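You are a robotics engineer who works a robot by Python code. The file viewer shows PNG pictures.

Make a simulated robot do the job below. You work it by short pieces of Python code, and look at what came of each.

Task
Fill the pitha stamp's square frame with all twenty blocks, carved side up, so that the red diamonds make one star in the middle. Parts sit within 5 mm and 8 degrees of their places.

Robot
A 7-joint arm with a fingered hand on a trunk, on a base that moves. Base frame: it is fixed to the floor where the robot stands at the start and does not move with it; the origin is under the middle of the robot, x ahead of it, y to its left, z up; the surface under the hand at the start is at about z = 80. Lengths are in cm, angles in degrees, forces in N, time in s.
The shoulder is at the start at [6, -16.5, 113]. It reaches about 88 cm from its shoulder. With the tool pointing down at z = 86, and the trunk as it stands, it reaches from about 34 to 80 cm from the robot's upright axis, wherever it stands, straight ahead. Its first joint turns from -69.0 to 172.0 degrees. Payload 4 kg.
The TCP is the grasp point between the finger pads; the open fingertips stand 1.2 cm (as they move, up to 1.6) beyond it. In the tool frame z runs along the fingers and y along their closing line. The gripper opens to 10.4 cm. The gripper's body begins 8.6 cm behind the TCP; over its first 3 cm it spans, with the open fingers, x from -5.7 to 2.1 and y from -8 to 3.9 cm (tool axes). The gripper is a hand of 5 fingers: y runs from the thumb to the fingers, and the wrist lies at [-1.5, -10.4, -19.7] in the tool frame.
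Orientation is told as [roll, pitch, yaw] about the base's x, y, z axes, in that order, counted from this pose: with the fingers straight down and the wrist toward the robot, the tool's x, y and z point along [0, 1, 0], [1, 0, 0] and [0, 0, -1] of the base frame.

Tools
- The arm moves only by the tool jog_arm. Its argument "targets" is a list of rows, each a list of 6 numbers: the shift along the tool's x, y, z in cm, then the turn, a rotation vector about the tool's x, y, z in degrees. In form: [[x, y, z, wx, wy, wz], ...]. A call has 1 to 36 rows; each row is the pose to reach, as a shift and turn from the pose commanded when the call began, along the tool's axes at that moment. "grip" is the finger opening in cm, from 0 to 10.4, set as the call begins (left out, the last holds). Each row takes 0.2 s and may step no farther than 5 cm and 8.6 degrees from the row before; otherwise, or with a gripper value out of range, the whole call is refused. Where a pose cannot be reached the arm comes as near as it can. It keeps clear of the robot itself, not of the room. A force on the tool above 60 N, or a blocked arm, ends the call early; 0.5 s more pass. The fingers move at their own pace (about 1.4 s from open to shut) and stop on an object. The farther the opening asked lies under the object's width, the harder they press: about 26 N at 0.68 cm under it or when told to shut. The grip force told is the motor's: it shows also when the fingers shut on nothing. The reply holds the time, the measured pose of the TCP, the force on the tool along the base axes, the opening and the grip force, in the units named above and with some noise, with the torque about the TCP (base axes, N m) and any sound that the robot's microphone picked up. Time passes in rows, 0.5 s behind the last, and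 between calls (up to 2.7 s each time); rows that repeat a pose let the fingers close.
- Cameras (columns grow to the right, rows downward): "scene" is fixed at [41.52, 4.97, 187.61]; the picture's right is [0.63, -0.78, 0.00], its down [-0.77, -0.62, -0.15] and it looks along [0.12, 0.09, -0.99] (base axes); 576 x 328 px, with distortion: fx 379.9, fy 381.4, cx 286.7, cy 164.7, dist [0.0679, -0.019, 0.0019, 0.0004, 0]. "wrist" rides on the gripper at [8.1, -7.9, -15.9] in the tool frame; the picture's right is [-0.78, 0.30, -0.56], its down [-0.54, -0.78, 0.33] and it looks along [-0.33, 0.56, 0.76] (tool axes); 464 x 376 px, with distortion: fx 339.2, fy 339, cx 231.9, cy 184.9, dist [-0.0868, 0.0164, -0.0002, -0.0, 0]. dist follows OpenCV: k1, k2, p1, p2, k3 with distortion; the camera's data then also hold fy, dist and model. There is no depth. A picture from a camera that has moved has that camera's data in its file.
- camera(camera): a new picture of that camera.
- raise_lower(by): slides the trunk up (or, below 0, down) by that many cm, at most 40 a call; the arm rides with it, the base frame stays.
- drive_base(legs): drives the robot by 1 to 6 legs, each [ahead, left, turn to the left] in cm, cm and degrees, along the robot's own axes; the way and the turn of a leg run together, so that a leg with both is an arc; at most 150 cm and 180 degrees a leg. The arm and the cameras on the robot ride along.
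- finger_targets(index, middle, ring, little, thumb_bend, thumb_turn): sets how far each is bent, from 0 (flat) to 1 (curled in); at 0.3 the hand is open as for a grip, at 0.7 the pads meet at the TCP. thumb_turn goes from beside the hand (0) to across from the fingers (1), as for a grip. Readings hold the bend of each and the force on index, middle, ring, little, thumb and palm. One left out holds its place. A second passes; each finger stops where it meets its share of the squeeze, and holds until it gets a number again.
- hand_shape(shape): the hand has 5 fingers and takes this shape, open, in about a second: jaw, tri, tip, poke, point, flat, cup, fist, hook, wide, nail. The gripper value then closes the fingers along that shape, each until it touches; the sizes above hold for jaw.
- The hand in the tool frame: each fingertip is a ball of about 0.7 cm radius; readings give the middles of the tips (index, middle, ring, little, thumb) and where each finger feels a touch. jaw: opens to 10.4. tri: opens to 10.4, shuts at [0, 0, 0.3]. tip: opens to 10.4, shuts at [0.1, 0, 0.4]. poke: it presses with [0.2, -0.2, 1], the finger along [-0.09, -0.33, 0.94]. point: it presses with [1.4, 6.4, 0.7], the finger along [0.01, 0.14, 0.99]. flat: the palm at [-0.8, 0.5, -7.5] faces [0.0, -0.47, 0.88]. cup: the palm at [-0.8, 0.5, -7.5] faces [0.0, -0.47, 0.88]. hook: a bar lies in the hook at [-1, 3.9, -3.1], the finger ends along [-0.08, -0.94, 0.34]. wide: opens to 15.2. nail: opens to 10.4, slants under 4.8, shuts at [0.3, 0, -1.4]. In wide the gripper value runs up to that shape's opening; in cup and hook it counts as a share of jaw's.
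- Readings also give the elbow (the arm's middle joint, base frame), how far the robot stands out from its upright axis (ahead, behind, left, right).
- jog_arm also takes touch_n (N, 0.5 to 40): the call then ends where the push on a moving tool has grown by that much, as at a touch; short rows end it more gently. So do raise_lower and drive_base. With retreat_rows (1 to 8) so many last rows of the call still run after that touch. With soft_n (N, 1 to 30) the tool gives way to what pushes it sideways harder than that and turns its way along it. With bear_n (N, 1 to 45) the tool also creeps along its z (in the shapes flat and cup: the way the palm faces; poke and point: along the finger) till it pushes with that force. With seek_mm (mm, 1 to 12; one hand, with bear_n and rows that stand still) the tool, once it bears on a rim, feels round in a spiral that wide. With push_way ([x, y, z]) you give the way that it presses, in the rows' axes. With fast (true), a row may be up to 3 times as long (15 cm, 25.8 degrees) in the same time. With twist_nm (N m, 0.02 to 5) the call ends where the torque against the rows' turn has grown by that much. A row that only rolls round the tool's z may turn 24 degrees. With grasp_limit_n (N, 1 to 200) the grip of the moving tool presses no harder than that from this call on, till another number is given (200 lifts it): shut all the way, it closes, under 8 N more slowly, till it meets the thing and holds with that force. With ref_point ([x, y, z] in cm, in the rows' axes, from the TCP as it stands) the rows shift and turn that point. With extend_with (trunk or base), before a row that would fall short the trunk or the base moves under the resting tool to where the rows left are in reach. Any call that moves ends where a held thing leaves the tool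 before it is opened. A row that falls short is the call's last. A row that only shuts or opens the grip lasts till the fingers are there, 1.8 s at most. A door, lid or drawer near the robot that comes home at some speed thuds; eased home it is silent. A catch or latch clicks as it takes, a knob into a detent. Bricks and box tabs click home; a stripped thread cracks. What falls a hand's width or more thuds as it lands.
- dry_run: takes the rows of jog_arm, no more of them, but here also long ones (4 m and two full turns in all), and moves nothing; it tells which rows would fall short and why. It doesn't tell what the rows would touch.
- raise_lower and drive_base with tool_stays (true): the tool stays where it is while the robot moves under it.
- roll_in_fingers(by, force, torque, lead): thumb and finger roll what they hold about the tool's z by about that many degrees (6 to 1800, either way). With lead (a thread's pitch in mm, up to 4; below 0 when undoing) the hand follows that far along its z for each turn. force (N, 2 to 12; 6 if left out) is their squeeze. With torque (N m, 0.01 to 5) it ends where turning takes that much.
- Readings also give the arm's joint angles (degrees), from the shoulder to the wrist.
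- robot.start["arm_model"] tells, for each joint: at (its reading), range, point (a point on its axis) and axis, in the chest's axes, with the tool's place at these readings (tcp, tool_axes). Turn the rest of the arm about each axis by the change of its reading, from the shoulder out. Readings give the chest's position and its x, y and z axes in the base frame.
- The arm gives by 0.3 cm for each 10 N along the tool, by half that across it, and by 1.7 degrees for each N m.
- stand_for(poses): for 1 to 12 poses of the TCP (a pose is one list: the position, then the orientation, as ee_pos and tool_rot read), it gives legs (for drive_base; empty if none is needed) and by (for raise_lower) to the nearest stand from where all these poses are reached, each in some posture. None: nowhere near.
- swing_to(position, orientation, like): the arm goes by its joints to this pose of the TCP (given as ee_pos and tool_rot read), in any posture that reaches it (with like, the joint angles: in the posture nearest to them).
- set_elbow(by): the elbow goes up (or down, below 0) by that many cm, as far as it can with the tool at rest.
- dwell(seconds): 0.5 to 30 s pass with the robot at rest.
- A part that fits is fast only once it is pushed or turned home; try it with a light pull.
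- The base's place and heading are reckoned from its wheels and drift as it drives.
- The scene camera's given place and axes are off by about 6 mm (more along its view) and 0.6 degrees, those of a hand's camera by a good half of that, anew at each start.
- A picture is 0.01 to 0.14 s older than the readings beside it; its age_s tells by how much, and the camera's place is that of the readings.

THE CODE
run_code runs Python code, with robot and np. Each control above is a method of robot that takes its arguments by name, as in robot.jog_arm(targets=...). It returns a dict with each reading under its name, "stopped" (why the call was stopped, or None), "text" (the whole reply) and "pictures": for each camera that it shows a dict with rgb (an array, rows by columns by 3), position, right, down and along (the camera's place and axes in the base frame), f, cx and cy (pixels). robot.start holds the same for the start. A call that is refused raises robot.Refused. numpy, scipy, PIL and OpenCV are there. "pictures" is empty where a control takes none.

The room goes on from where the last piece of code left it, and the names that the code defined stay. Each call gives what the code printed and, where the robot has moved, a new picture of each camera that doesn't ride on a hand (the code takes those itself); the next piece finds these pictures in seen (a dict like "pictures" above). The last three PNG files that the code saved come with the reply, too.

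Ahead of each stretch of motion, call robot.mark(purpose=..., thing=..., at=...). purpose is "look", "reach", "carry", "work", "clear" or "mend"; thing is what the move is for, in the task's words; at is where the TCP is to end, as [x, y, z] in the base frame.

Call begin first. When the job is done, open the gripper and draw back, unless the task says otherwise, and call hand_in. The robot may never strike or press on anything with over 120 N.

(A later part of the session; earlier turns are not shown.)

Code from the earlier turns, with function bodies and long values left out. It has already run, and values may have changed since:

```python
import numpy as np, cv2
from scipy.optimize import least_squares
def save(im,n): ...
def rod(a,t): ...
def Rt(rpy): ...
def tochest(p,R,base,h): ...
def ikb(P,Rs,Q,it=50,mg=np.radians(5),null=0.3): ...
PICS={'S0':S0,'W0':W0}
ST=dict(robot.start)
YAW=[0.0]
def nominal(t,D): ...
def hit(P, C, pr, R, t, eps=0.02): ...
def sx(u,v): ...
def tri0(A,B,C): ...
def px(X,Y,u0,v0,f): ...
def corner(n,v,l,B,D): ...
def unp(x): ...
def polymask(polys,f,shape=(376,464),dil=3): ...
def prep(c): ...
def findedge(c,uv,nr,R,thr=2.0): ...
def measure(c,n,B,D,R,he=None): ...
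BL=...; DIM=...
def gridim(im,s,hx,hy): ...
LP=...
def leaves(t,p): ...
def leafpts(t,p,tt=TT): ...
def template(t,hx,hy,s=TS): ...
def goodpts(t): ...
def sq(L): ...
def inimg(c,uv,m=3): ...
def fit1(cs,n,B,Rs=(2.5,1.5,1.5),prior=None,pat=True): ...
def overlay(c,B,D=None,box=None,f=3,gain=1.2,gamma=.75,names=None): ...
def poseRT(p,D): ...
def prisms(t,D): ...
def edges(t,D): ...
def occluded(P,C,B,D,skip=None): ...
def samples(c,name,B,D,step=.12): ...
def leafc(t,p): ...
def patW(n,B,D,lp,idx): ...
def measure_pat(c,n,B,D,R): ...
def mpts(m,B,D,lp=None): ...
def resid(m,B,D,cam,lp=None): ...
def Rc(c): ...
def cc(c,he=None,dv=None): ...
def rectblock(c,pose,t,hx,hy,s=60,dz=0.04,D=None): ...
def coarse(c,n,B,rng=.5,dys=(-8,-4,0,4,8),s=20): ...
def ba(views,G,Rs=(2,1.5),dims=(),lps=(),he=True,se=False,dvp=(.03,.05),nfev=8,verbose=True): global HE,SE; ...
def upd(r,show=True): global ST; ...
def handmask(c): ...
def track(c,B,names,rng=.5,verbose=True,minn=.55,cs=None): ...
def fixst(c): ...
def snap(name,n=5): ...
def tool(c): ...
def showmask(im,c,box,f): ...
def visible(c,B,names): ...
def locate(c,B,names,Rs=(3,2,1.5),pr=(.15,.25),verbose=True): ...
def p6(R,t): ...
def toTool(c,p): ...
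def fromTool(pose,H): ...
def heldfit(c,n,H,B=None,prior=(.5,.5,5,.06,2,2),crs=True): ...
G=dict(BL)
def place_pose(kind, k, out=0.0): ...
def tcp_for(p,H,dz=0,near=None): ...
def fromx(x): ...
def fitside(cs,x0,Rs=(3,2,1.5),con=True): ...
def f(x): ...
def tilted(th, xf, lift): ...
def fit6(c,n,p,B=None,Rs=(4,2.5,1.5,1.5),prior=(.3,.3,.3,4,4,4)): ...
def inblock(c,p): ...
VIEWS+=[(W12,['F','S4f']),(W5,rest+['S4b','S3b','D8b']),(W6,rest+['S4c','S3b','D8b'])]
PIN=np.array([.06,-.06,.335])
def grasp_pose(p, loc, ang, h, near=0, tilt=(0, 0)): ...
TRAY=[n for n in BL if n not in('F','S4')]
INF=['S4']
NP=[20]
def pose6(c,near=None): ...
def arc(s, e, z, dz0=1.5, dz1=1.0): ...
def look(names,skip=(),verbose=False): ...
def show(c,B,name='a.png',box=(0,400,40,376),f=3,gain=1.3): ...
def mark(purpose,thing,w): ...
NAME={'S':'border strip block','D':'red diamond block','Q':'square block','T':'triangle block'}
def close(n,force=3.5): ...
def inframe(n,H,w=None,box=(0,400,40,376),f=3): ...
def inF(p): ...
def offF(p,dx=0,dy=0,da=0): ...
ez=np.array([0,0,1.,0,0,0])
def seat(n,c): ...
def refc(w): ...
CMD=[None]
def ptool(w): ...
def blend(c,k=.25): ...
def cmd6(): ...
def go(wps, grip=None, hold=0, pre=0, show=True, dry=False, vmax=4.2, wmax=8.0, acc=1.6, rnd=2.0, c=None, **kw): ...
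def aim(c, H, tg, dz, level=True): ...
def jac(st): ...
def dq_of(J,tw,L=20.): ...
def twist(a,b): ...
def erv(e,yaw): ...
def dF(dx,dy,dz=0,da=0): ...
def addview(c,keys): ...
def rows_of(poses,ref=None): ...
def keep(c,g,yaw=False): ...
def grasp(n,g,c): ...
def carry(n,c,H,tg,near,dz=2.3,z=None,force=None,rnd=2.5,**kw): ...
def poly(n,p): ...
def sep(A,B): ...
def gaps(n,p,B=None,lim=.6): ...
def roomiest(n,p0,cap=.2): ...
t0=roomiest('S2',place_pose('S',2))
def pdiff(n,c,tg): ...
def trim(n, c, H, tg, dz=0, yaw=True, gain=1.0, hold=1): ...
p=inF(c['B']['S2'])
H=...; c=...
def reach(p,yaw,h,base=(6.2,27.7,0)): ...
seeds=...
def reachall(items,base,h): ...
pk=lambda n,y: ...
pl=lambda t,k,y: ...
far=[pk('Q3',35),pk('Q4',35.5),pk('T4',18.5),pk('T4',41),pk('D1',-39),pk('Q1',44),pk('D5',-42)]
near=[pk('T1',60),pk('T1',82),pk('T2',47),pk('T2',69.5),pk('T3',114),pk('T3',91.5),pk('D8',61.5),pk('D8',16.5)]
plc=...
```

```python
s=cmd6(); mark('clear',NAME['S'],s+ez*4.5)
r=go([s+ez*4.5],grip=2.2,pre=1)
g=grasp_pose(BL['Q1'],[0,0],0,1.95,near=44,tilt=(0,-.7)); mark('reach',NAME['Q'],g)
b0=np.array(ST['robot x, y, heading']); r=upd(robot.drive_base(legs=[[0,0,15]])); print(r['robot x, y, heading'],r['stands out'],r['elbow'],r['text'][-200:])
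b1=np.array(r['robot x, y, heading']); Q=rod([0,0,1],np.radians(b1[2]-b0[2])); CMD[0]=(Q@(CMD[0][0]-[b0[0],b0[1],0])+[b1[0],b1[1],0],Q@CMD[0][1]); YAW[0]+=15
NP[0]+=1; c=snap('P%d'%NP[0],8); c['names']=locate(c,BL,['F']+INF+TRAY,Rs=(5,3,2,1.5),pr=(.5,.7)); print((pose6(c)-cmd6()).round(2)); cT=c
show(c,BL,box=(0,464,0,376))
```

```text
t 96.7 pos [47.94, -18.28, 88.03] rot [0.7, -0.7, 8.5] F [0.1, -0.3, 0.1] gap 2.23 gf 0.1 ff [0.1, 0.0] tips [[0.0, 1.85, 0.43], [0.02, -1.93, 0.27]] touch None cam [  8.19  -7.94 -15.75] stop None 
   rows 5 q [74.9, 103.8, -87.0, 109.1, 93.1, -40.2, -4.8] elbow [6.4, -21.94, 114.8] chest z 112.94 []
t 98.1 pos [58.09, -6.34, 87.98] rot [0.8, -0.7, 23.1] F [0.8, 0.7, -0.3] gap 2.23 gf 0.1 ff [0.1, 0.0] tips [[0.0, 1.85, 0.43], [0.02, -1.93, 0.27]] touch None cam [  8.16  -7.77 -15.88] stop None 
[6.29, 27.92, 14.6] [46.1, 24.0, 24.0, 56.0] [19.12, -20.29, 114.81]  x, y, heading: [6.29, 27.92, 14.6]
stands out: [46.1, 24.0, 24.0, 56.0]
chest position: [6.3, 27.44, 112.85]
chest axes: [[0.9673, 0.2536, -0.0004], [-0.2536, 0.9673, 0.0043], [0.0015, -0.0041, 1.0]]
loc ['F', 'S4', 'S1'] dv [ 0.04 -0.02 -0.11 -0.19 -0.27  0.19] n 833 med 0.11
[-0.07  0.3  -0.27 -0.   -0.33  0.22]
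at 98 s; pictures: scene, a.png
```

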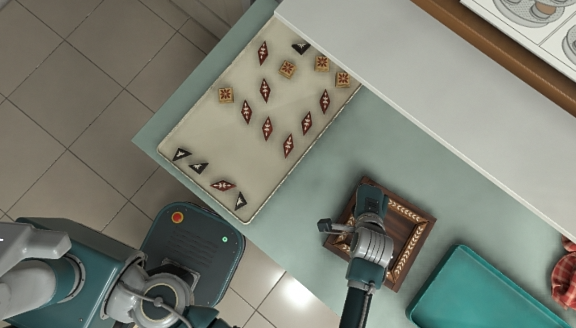

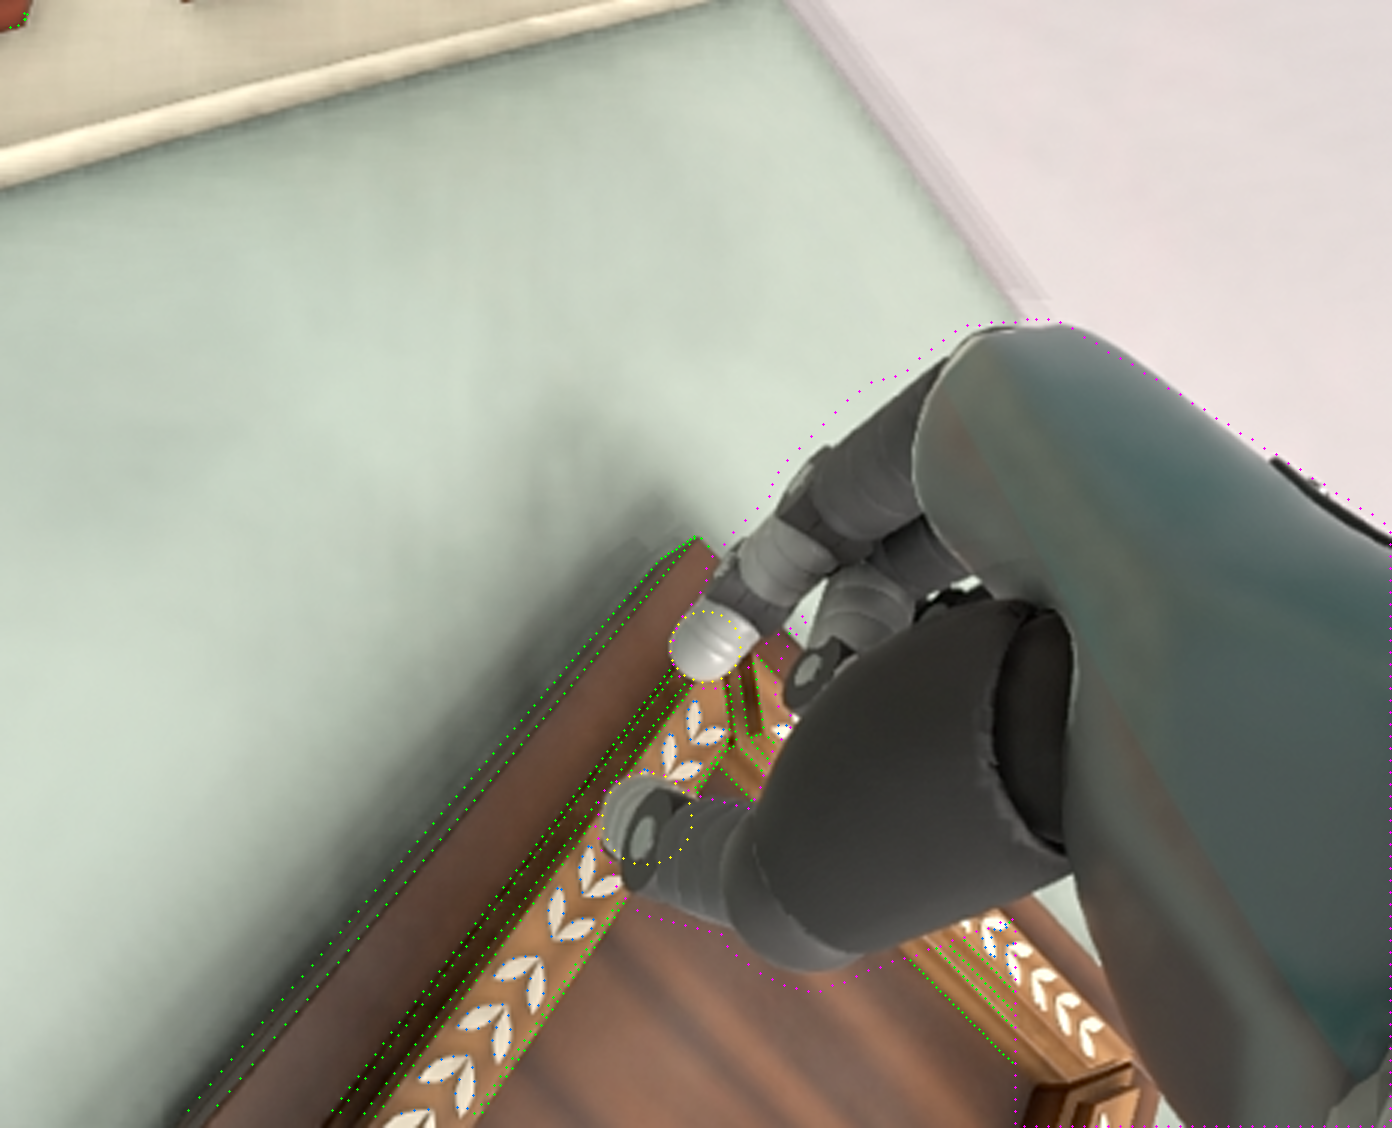

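```python
blend(c,.4)
OPEN={'Q':4.2,'D':2.9,'T':2.7,'S':2.3}
def reachto(n,loc,ang,near,h=1.95,z=None,pre=0,grip=None,**kw):
    tl=(0,-1 if n[0]!='Q' else -.7); g=grasp_pose(BL[n],loc,ang,h,near=near,tilt=tl); hv=g+ez*1.5; mark('reach',NAME[n[0]],g); s=cmd6()
    wps=arc(s,hv,z or 87.0)
    if s[2]>=(z or 87.0): wps=wps[1:]
    assert go(wps,dry=True,pre=pre,rnd=2.5,wmax=kw.get('wmax',8))
    r=go(wps,grip=grip or OPEN[n[0]],pre=pre,hold=1,rnd=2.5,**kw); assert not r['stopped']
    c=look(TRAY,verbose=True); BL.update(track(c,BL,[n])); print('arm err',(pose6(c)-cmd6()).round(2)); blend(c)
    show(c,{k:BL[k] for k in TRAY})
    return c,grasp_pose(BL[n],loc,ang,h,near=near,tilt=tl)
c,g=reachto('Q1',[0,0],0,44)
c=grasp('Q1',g,c)
c,H=close('Q1',2.5)
```

```text
15 every row is in reach
t 101.4 pos [59.61, 41.57, 84.49] rot [0.3, -1.0, 43.4] F [0.2, -0.1, 0.1] gap 3.98 gf 0.1 ff [0.0, 0.0] tips [[-0.05, 2.84, 0.43], [0.06, -2.86, 0.28]] touch None cam [  8.12  -7.87 -15.84] stop None 
   rows 16 q [74.6, 38.2, -86.1, 107.5, 49.5, -60.2, 48.1] elbow [46.99, 1.48, 105.59] chest z 112.99 []
loc ['D2', 'D3', 'Q1'] dv [ 0.05  0.   -0.02  0.05 -0.09  0.09] n 704 med 0.13
Q1 0.88 [59.47 41.21 43.58] d [-0.    0.01 -0.02] (401, 0.15)
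arm err [ 0.14  0.37  0.02  0.28 -0.35 -0.06]
before closing [[2.86, -0.19, 1.91], [-2.84, -0.07, 1.95]] ff [0.1, 0.1] err [ 0.02 -0.08 -0.   -0.07 -0.07 -0.08]
t 103.5 pos [59.4, 41.11, 83.1] rot [0.3, -1.1, 43.6] F [-0.2, 0.2, 1.5] gap 2.83 gf 2.8 ff [2.8, 2.8] tips [[0.08, 2.24, 0.45], [-0.06, -2.31, 0.36]] touch [[-0.01, 1.67, 0.33], None, None, None, [0.01, -1.62, 0.37]] cam [  8.01  -7.74 -15.75] stop None 
Q1 0.85 [59.42 41.16 43.65] d [-0.04 -0.05  0.07] (353, 0.24)
fit6 Q1 [ 0.05 -0.01 -0.01 -0.23 -1.25 -0.05] 356 0.16
tips in block [[2.34, -0.02, 1.86], [-2.21, -0.15, 1.92]] H [ 0.054 -0.114  2.298]
at 104 s; pictures: scene, a.png
```

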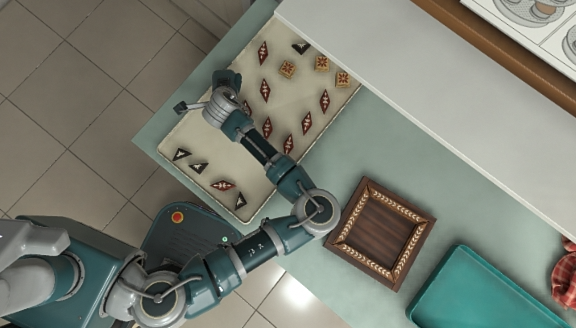

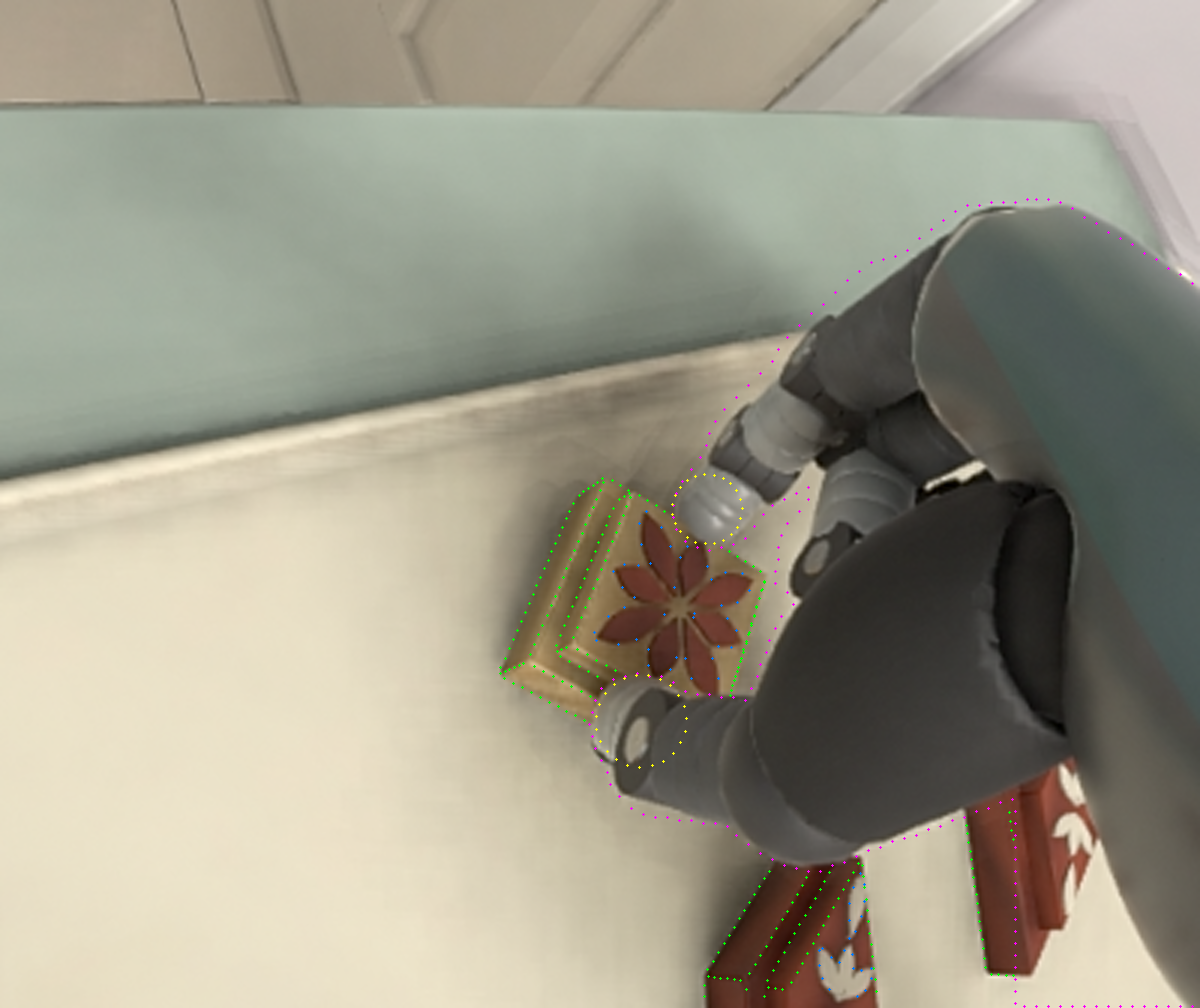

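```python
ch=PICS['P%d'%(NP[0]-2)]; ch['loose']=2; c['loose']=2
VIEWS.append((ch,[n for n in ch['names']])); G['Q1c']=BL['Q1'].copy(); VIEWS.append((c,['Q1c','D2','D3']))
sd,sl=ba(VIEWS[-2:]+VIEWS[:1],G,Rs=(2.5,1.5,1.5),lps='Q',he=False,dvp=(.08,.1),nfev=5); GP={t:goodpts(t) for t in LP}
print(LP['Q'].round(3),G['Q1'],G['Q1c'])
a=gridim(rectblock(ch,G['Q1'],'Q',2.5,2.5,120,DIM['hp']),120,2.5,2.5); b=gridim(rectblock(c,G['Q1c'],'Q',2.5,2.5,120,DIM['hp']),120,2.5,2.5)
for im in(a,b):
    for q in leafpts('Q',LP['Q'])[0]: cv2.circle(im,(int((q[0]+2.5)*120),int((q[1]+2.5)*120)),1,(0,120,255),-1)
save(np.concatenate([a,b],1),'a.png')
p=fit6(c,'Q1',G['Q1c'],{},Rs=(1.5,1.5),prior=(.3,.3,.05,1,1,2)); H=toTool(c,p); print(inblock(c,p),H[1]); save(overlay(c,{'Q1':p},box=(150,280,170,300),f=8),'b.png')
```

```text
HE [ 0.11  0.38  0.26  0.07  0.27 -0.04] SE [ 0.25  0.01 -0.47 -0.07 -0.32  0.34] {} med 0.12 tips [ 0.4 -0.  -0.7 -0.2  0.5  0.7  0.5 -1.6  0.8 -1.   0.  -0.7 -0.1  1.4]
HE [ 0.11  0.38  0.26  0.07  0.27 -0.04] SE [ 0.25  0.01 -0.47 -0.07 -0.32  0.34] {} med 0.107 tips [ 0.4 -0.  -0.7 -0.2  0.5  0.7  0.5 -1.6  0.8 -1.   0.  -0.7 -0.1  1.4]
HE [ 0.11  0.38  0.26  0.07  0.27 -0.04] SE [ 0.25  0.01 -0.47 -0.07 -0.32  0.34] {} med 0.107 tips [ 0.4 -0.  -0.7 -0.2  0.5  0.7  0.5 -1.6  0.8 -1.   0.  -0.7 -0.1  1.4]
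[0.14  1.376 0.315 0.24  1.525 0.317 1.187] [59.48265608 41.21294188 43.53028673] [59.44865049 41.12716145 43.49631351]
fit6 Q1 [ 0.03 -0.01 -0.01 -0.27 -0.61 -0.11] 338 0.18
[[ 2.33  0.01  1.9 ]
 [-2.22 -0.14  1.93]] [ 0.04800243 -0.11293511  2.32001943]
at 104 s; pictures: a.png, b.png
```

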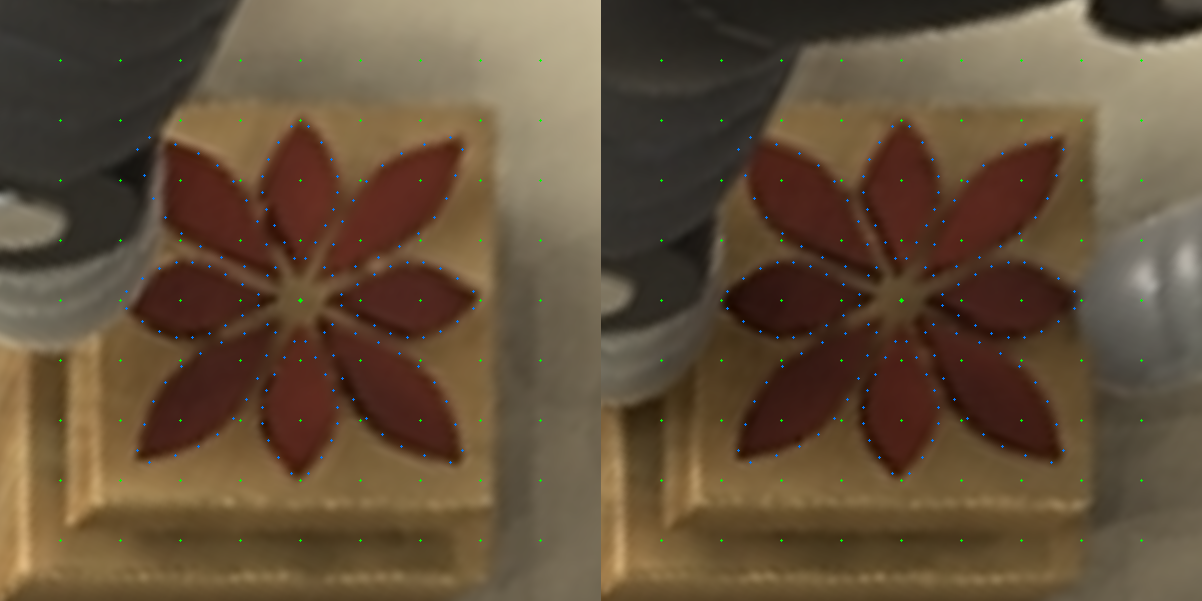

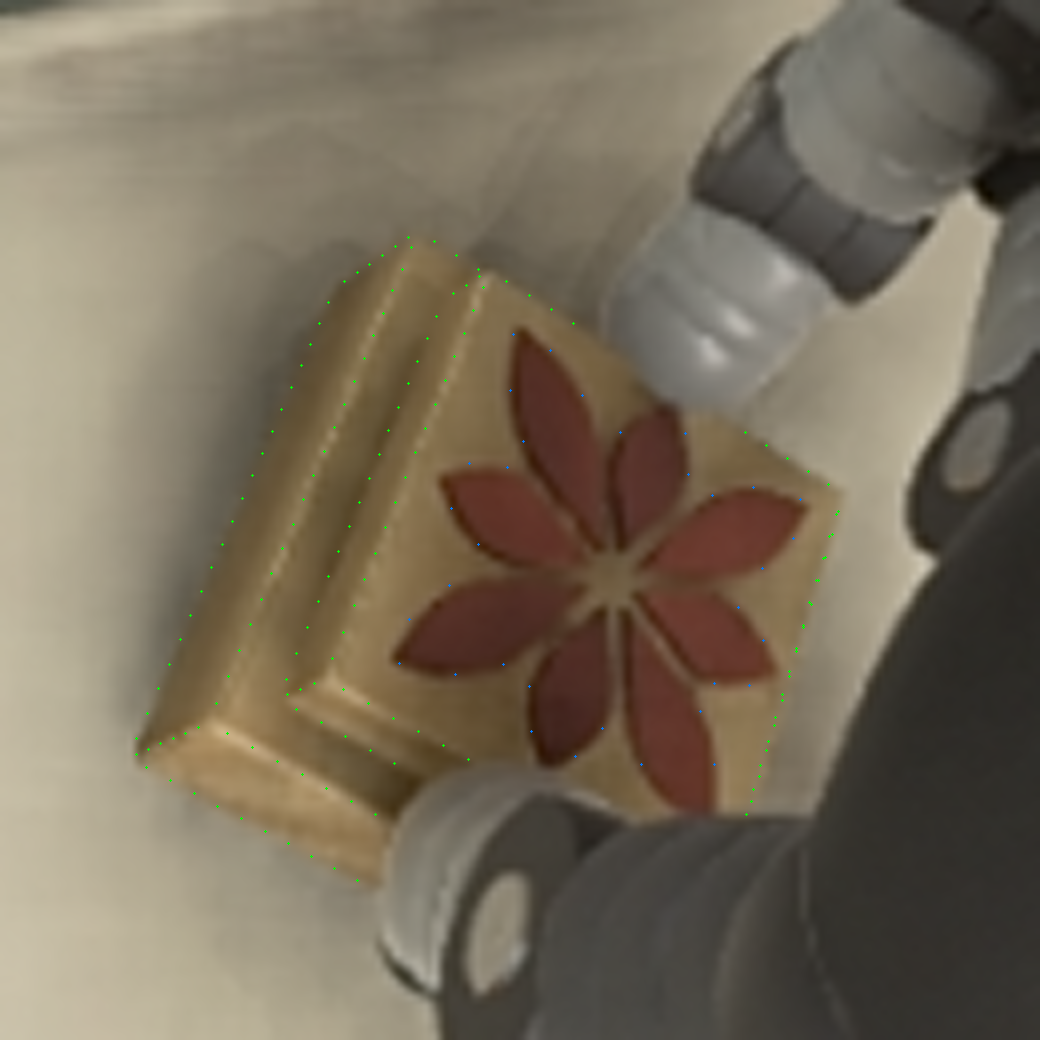

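```python
def hug(n,p0,want):
    def f(x):
        g=gaps(n,p0+[x[0],x[1],0],lim=9); return np.r_[[g[k]-v for k,v in want.items()],x*.02]
    o=least_squares(f,[0,0],diff_step=None,x_scale=1,jac=lambda x:np.array([(f(x+e*.05)-f(x-e*.05))/.1 for e in np.eye(2)]).T); return p0+[o.x[0],o.x[1],0]
tQ=hug('Q1',place_pose('Q',0),{'S4':.02,'S1':.02}); print(inF(tQ),inF(place_pose('Q',0)))
c,H=carry('Q1',c,H,offF(tQ,-.2,-.2),7,dz=2.35,z=87.0)
print({k:inF(v) for k,v in track(c,c['B'],['S4','S1']).items()})
```

```text
[5.27, 5.2, 0.0, 0.0, 0.0, 0.0] [5.07, 5.07, 0.0, 0.0, 0.0, 0.0]
t 107.1 pos [60.67, -11.18, 86.01] rot [1.1, -0.9, 7.5] F [-0.1, -0.3, -0.2] gap 2.78 gf 2.1 ff [2.7, 2.8] tips [[0.08, 2.24, 0.45], [-0.06, -2.31, 0.36]] touch [[-0.06, 1.68, 0.41], None, None, None, [0.0, -1.72, 0.25]] cam [  8.05  -7.81 -15.77] stop None 
   rows 17 q [72.4, 102.1, -88.1, 102.6, 83.5, -36.7, 12.0] elbow [19.91, -20.15, 114.35] chest z 112.92 []
loc ['F', 'S4', 'S1'] dv [ 0.04 -0.05 -0.03 -0.01 -0.03  0.  ] n 988 med 0.1
fit6 Q1 [ 0.09 -0.05 -0.03  0.28 -0.76  0.37] 354 0.17
score 0.8 pose [5.16, 5.06, 0.55, 2.32, 0.33, -0.71] tips [[2.32, 0.01, 1.9], [-2.23, -0.11, 1.99]] slip [-0.013  0.035  0.032] [-0.8  0.2 -0.4]
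arm err [0.05 0.07 0.   0.15 0.08 0.18]
S4 not seen 0.4
S1 0.76 [55.11 -8.57 97.45] d [ 0.    0.   -0.02] (585, 0.11)
{'S1': [-0.06, 8.42, 89.98, 0.0, 0.0, 0.0]}
at 107 s; pictures: scene, a.png
```

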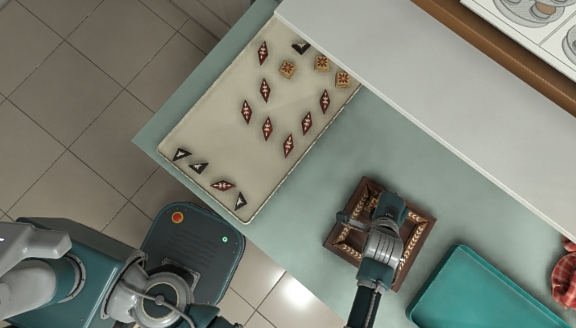

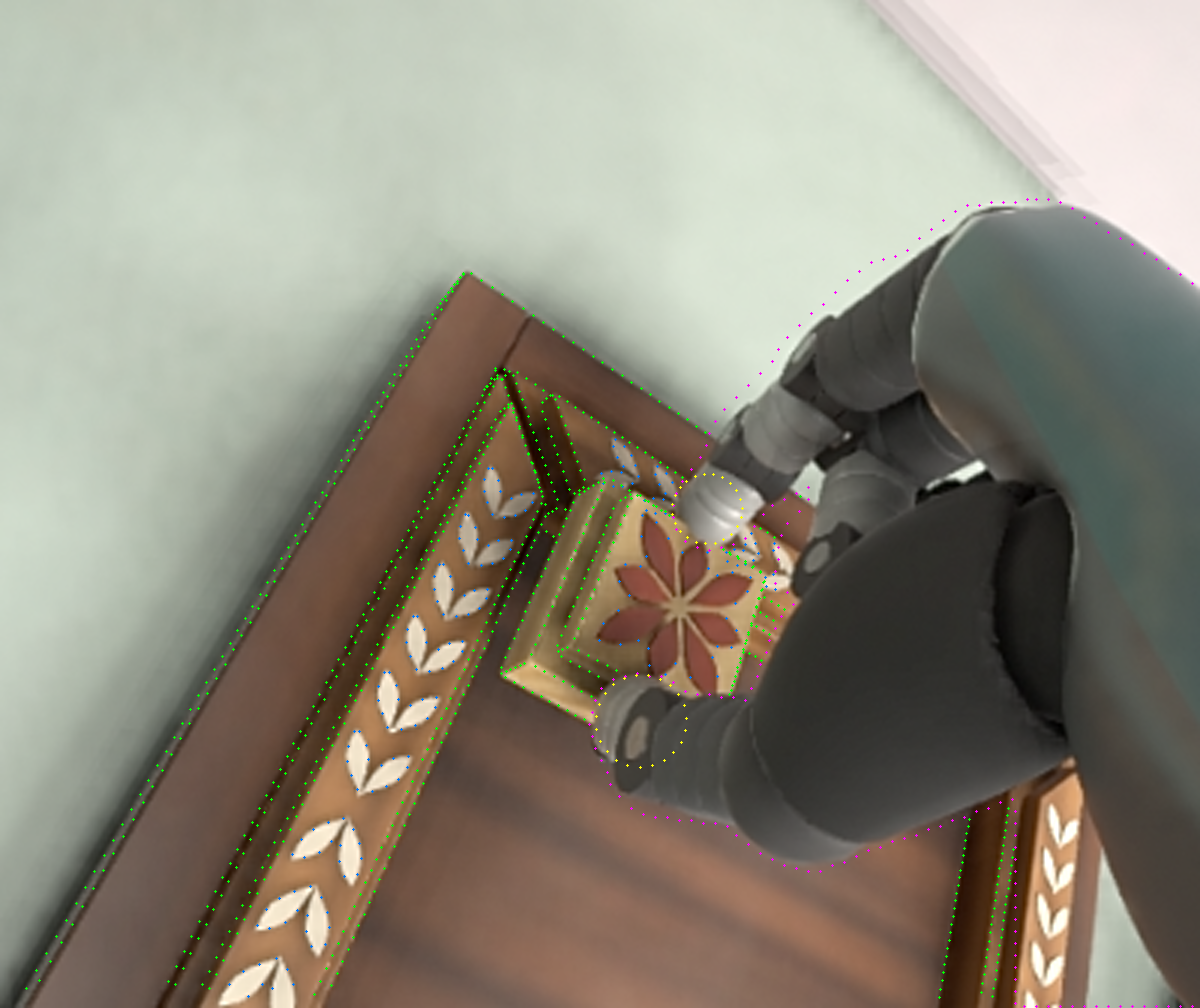

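```python
def insert(n,c,H,tg,via=None,zrel=1.0,yaw=True):
    p=c['B'][n]; s=pose6(c); z=p[3]-DIM['zf']; da=pdiff(n,c,tg)[2]; da=da if (yaw and abs(da)>.7) else 0
    def at(t,zz):
        d=pdiff(n,c,t); w=s+[d[0],d[1],zz-z,0,0,da]; ctr=np.array(t[:2]); w[:2]=ctr+rod([0,0,1],np.radians(da))[:2,:2]@(w[:2]-ctr); return w
    v=tg if via is None else via
    wps=([at(v,min(z-.1,1.8))] if z>1.55 else [])+([at(v,zrel+.1)] if z>zrel+.25 else [])+[at(tg,zrel)]
    r=go(wps,c=c,rnd=.08,vmax=.5,acc=.5,hold=1,show=False)
    print('t',r['time'],'F',r['contact_force'],'ff',[r['finger forces'][i] for i in(0,4)],'gap',r['finger_gap'],'touch',r.get('touch') and [r['touch'][i] for i in(0,4)])
    c,H=inframe(n,H,wps[-1]); print('gaps',gaps(n,c['B'][n]),'off',pdiff(n,c,tg).round(2)); return c,H
c,H=insert('Q1',c,H,tQ,offF(tQ,-.15,-.15),zrel=1.0)
```

```text
t 108.4 F [0.6, -0.8, 0.2] ff [2.7, 2.8] gap 2.78 touch [[0.06, 1.68, 0.39], [0.04, -1.72, 0.3]]
loc ['F', 'S4', 'S1'] dv [-0.09 -0.03 -0.02 -0.01 -0.05  0.07] n 913 med 0.11
fit6 Q1 [ 0.06 -0.05  0.03 -2.   -0.62  0.05] 313 0.15
score 0.8 pose [5.15, 5.17, 0.6, 0.93, -1.87, -1.05] tips [[2.33, 0.0, 1.86], [-2.22, -0.11, 1.97]] slip [-0.062 -0.001 -0.027] [-0.3 -2.1 -0.1]
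arm err [-0.12  0.02 -0.1  -0.12 -0.01 -0.04]
gaps {'S4': 0.117, 'S1': 0.033} off [ 0.12  0.04 -0.6 ]
at 108 s; pictures: scene, a.png
```

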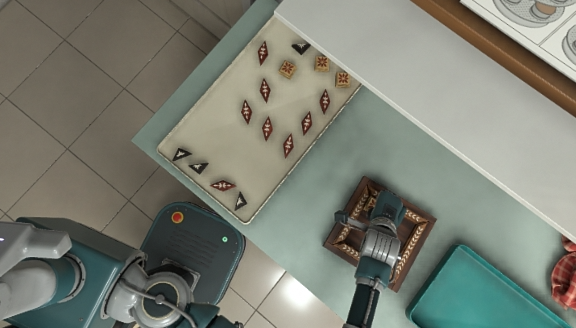

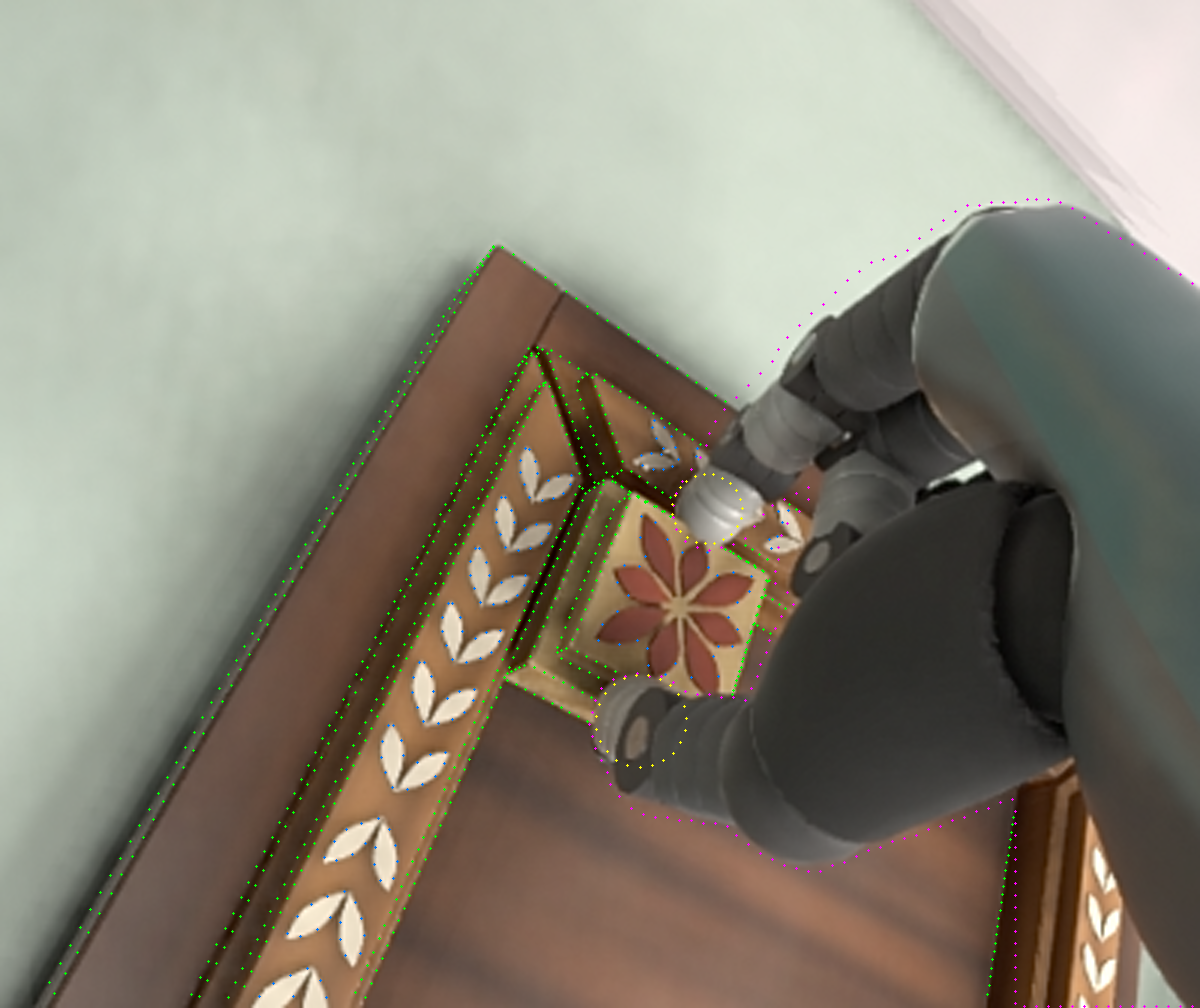

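```python
c,H=insert('Q1',c,H,offF(tQ,0,-.04),zrel=.8)
def release(n,H,tg,extra=.75):
    gp=ST['finger_gap']; r=upd(robot.jog_arm(targets=[[0]*6],grip=round({'Q':3.32,'D':2.1,'T':1.9,'S':1.54}[n[0]]+extra,2)),False)
    NP[0]+=1; c=snap('P%d'%NP[0],8); B={k:BL[k] for k in ['F']+INF}; B[n]=np.array(tg); c['names']=locate(c,B,['F']+INF,verbose=False)
    sc,p=coarse(c,n,B,.4,dys=(-6,-3,0,3,6)); B[n]=p if sc>.5 else B[n]; p3,q=fit1([c],n,B); B[n]=p3
    p=fit6(c,n,p3,B,Rs=(2,1.5),prior=(.3,.3,.3,4,4,4)); print('t',r['time'],'landed',round(sc,2),inF(p3),q,'6dof',inF(p),'gaps',gaps(n,p3),'ff',[r['finger forces'][i] for i in(0,4)],[l for l in r['text'].split('\n') if 'sound' in l or 'heard' in l])
    c['B']={k:v.copy() for k,v in B.items()}; show(c,B); BL[n]=p3; INF.append(n); LAND.append((c,n)); return c
LAND=[]
c=release('Q1',H,tQ)
```

```text
t 108.9 F [-0.6, -0.1, 0.5] ff [3.6, 3.2] gap 2.76 touch [[0.05, 1.74, 0.58], [0.03, -1.68, 0.28]]
loc ['F', 'S4', 'S1'] dv [-0.05 -0.05 -0.07  0.03 -0.01  0.04] n 911 med 0.11
fit6 Q1 [ 0.02 -0.    0.   -0.36 -0.1  -0.49] 313 0.13
score 0.81 pose [5.22, 5.19, 0.11, 0.89, -2.23, -1.1] tips [[2.37, 0.02, 1.86], [-2.18, -0.14, 1.97]] slip [-0.007 -0.035 -0.003] [-0.1 -0.4  0.5]
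arm err [-0.03  0.04  0.09  0.   -0.01 -0.  ]
gaps {'S4': 0.07, 'S1': 0.032} off [ 0.06 -0.03 -0.11]
fit6 Q1 [ 0.11 -0.08 -0.15 -0.65 -0.86  0.03] 317 0.1
t 110.4 landed 0.86 [5.02, 5.19, 0.04, 0.0, 0.0, 0.0] (333, 0.12) 6dof [5.12, 5.1, 0.08, -0.15, -0.76, -0.77] gaps {'S4': 0.274, 'S1': 0.029} ff [4.8, 0.1] []
at 110 s; pictures: scene, a.png
```

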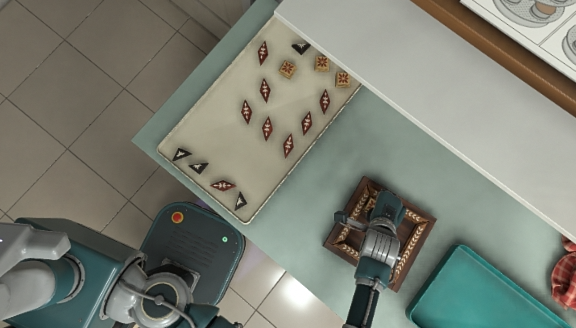

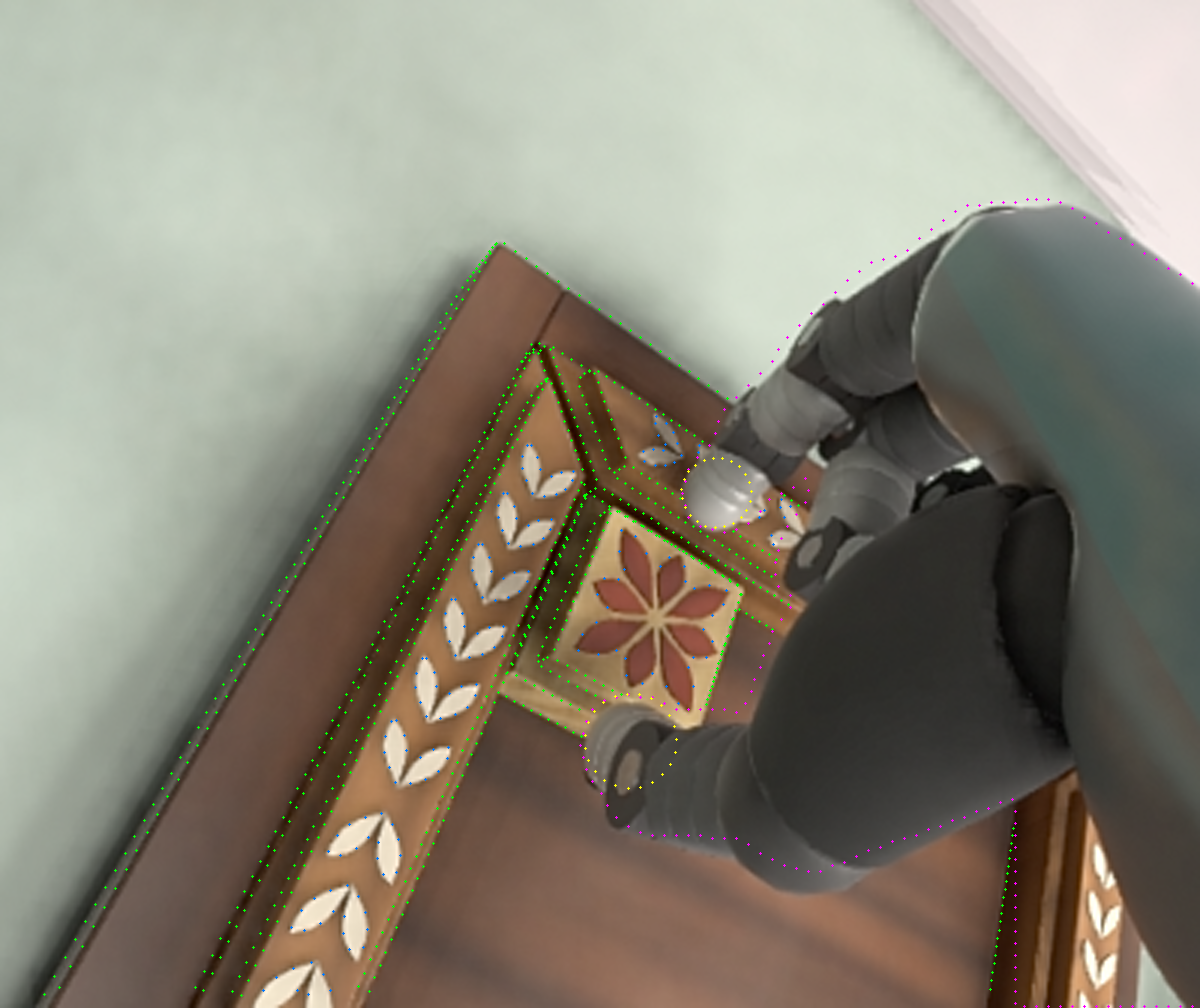

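```python
def refit(ns,held=None,names=None,box=(0,400,40,376)):
    NP[0]+=1; c=snap('P%d'%NP[0],8); B={k:BL[k] for k in ['F']+INF}; c['names']=locate(c,B,[k for k in ['F']+INF if k not in ns],verbose=False)
    for n in ns:
        sc,p=coarse(c,n,B,.4,dys=(-6,-3,0,3,6)); B[n]=p if sc>.5 else B[n]; B[n],q=fit1([c],n,B); BL[n]=B[n]; print(n,round(sc,2),inF(B[n])[:3],q,gaps(n,B[n]))
    c['B']={k:v.copy() for k,v in B.items()}; show(c,B,box=box); return c
s=cmd6(); mark('work',NAME['Q'],s+dF(2.6,0))
r=go([s+dF(0,0,.5),s+dF(2.1,0,.5),s+dF(2.15,0,0),s+dF(2.6,.03,0)],rnd=.2,vmax=.8,acc=.8,hold=1)
c=refit(['Q1']); print(inblock(c,BL['Q1']))
```

```text
t 112.1 pos [63.31, -10.73, 84.61] rot [1.1, -0.6, 7.4] F [-0.2, 0.9, 5.2] gap 4.0 gf 0.0 ff [0.0, 5.3] tips [[-0.03, 2.8, 0.38], [-0.01, -3.02, 0.31]] touch [None, None, None, None, [0.42, -3.39, 1.17]] cam [  8.07  -7.77 -15.89] stop None 
   rows 6 q [71.3, 96.9, -87.9, 97.7, 82.9, -36.1, 12.6] elbow [23.05, -19.95, 113.87] chest z 112.95 []
Q1 0.8 [5.04, 5.18, 0.17] (359, 0.2) {'S4': 0.247, 'S1': 0.031}
[[ 5.68 -0.03  3.  ]
 [-0.14 -0.01  3.01]]
at 112 s; pictures: scene, a.png
```

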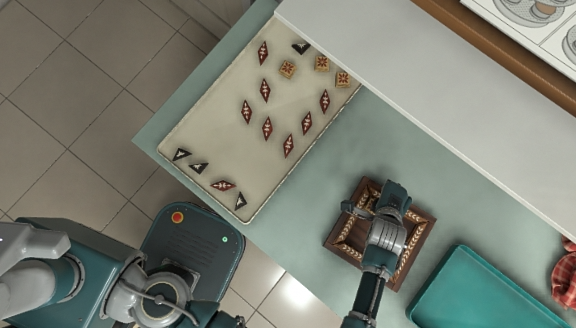

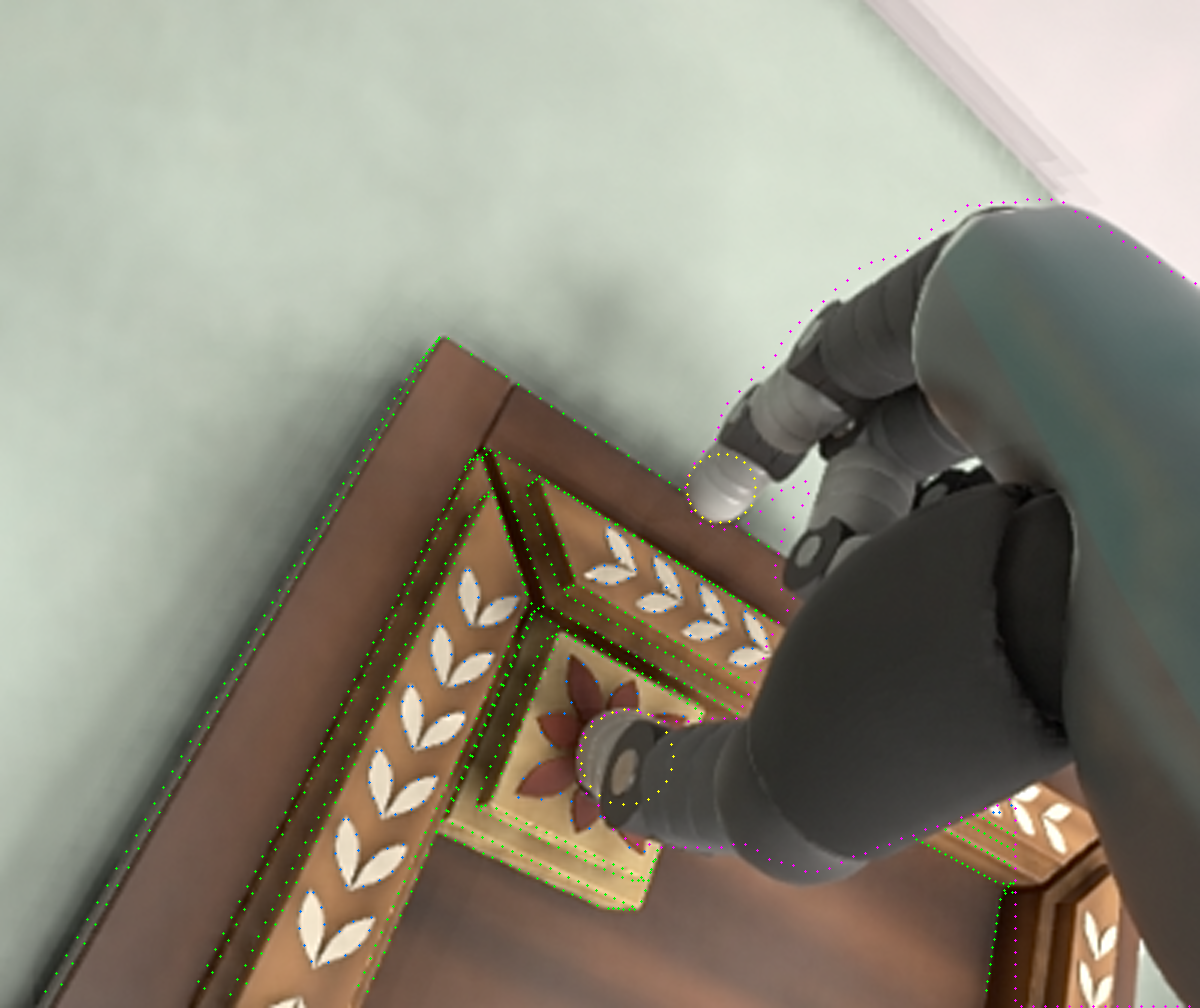

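```python
import inspect
print(CMD, cmd6()); print(INF, TRAY); print(OPEN, NAME, YAW)
```

```text
[(array([ 63.53904677, -10.82847236,  84.45135866]), array([[-0.13202403,  0.99118062,  0.01142938],
       [ 0.99111868,  0.13181306,  0.01758042],
       [ 0.01591883,  0.01364891, -0.99978012]]))] [ 63.53904677 -10.82847236  84.45135866   0.91220556  -0.78204906
   7.57508421]
['S4', 'S1', 'S3', 'S2', 'Q1'] ['D1', 'D2', 'D3', 'D4', 'D5', 'D6', 'D7', 'D8', 'Q2', 'Q3', 'Q4', 'T1', 'T2', 'T3', 'T4']
{'Q': 4.2, 'D': 2.9, 'T': 2.7, 'S': 2.3} {'S': 'border strip block', 'D': 'red diamond block', 'Q': 'square block', 'T': 'triangle block'} [np.float64(7.5750842062228045)]
at 112 s; pictures: none, as the robot has not moved
```

```python
c=refit(['Q1']); print(c['st'].keys()); print({k:c['st'][k] for k in c['st'] if k not in('pictures','text')}); print(inblock(c,BL['Q1']), PIN)
```

```text
Q1 0.8 [5.04, 5.18, 0.18] (359, 0.21) {'S4': 0.247, 'S1': 0.029}
dict_keys(['stopped', 'time', 'ee_pos', 'tool_rot', 'contact_force', 'ft_torque', 'finger_gap', 'grip_force', 'shape', 'bend', 'finger forces', 'fingertips', 'touch', 'joint angles', 'elbow', "joints allow a turn about the tool's z of", 'trunk travel left (down, up)', 'robot x, y, heading', 'stands out', 'chest position', 'chest axes', 'cam', 'raw'])
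{'stopped': None, 'time': 112.1, 'ee_pos': array([ 63.44519325, -10.78276722,  84.66409732]), 'tool_rot': array([ 1.06656868, -0.52501386,  7.52382428]), 'contact_force': [-0.2, 0.9, 5.2], 'ft_torque': [0.03, 0.2, -0.02], 'finger_gap': 4.0, 'grip_force': 0.0, 'shape': 'tip', 'bend': [0.53, 0.93, 0.95, 0.96, 0.55, 1.0], 'finger forces': [0.0, 0.0, 0.0, 0.1, 5.3, 0.0], 'fingertips': [[-0.03, 2.8, 0.38], [-0.92, -0.41, -4.81], [-2.56, -0.77, -5.59], [-3.65, -0.92, -6.16], [-0.01, -3.02, 0.31]], 'touch': [None, None, None, None, [0.42, -3.39, 1.17]], 'joint angles': [71.3, 96.9, -87.9, 97.7, 82.9, -36.1, 12.6], 'elbow': [23.05, -19.95, 113.87], "joints allow a turn about the tool's z of": [170.0, -160.0], 'trunk travel left (down, up)': [-62.4, 28.6], 'robot x, y, heading': [6.3, 27.93, 14.6], 'stands out': [50.7, 24.0, 24.0, 58.5], 'chest position': [6.26, 27.54, 112.95], 'chest axes': [[0.9672, 0.254, -0.0004], [-0.254, 0.9672, 0.0036], [0.0013, -0.0034, 1.0]], 'cam': (array([ 54.44,  -4.05, 100.57]), array([[ 0.39096398, -0.7422756 ,  0.5442188 ],
       [-0.69760038, -0.62468969, -0.35087962],
       [ 0.60041726, -0.24246595, -0.7620429 ]])), 'raw': ([63.31, -10.73, 84.61], [1.1, -0.6, 7.4])}
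[[ 5.68 -0.03  3.  ]
 [-0.14 -0.01  3.01]] [ 0.06  -0.06   0.335]
at 112 s; pictures: a.png
```

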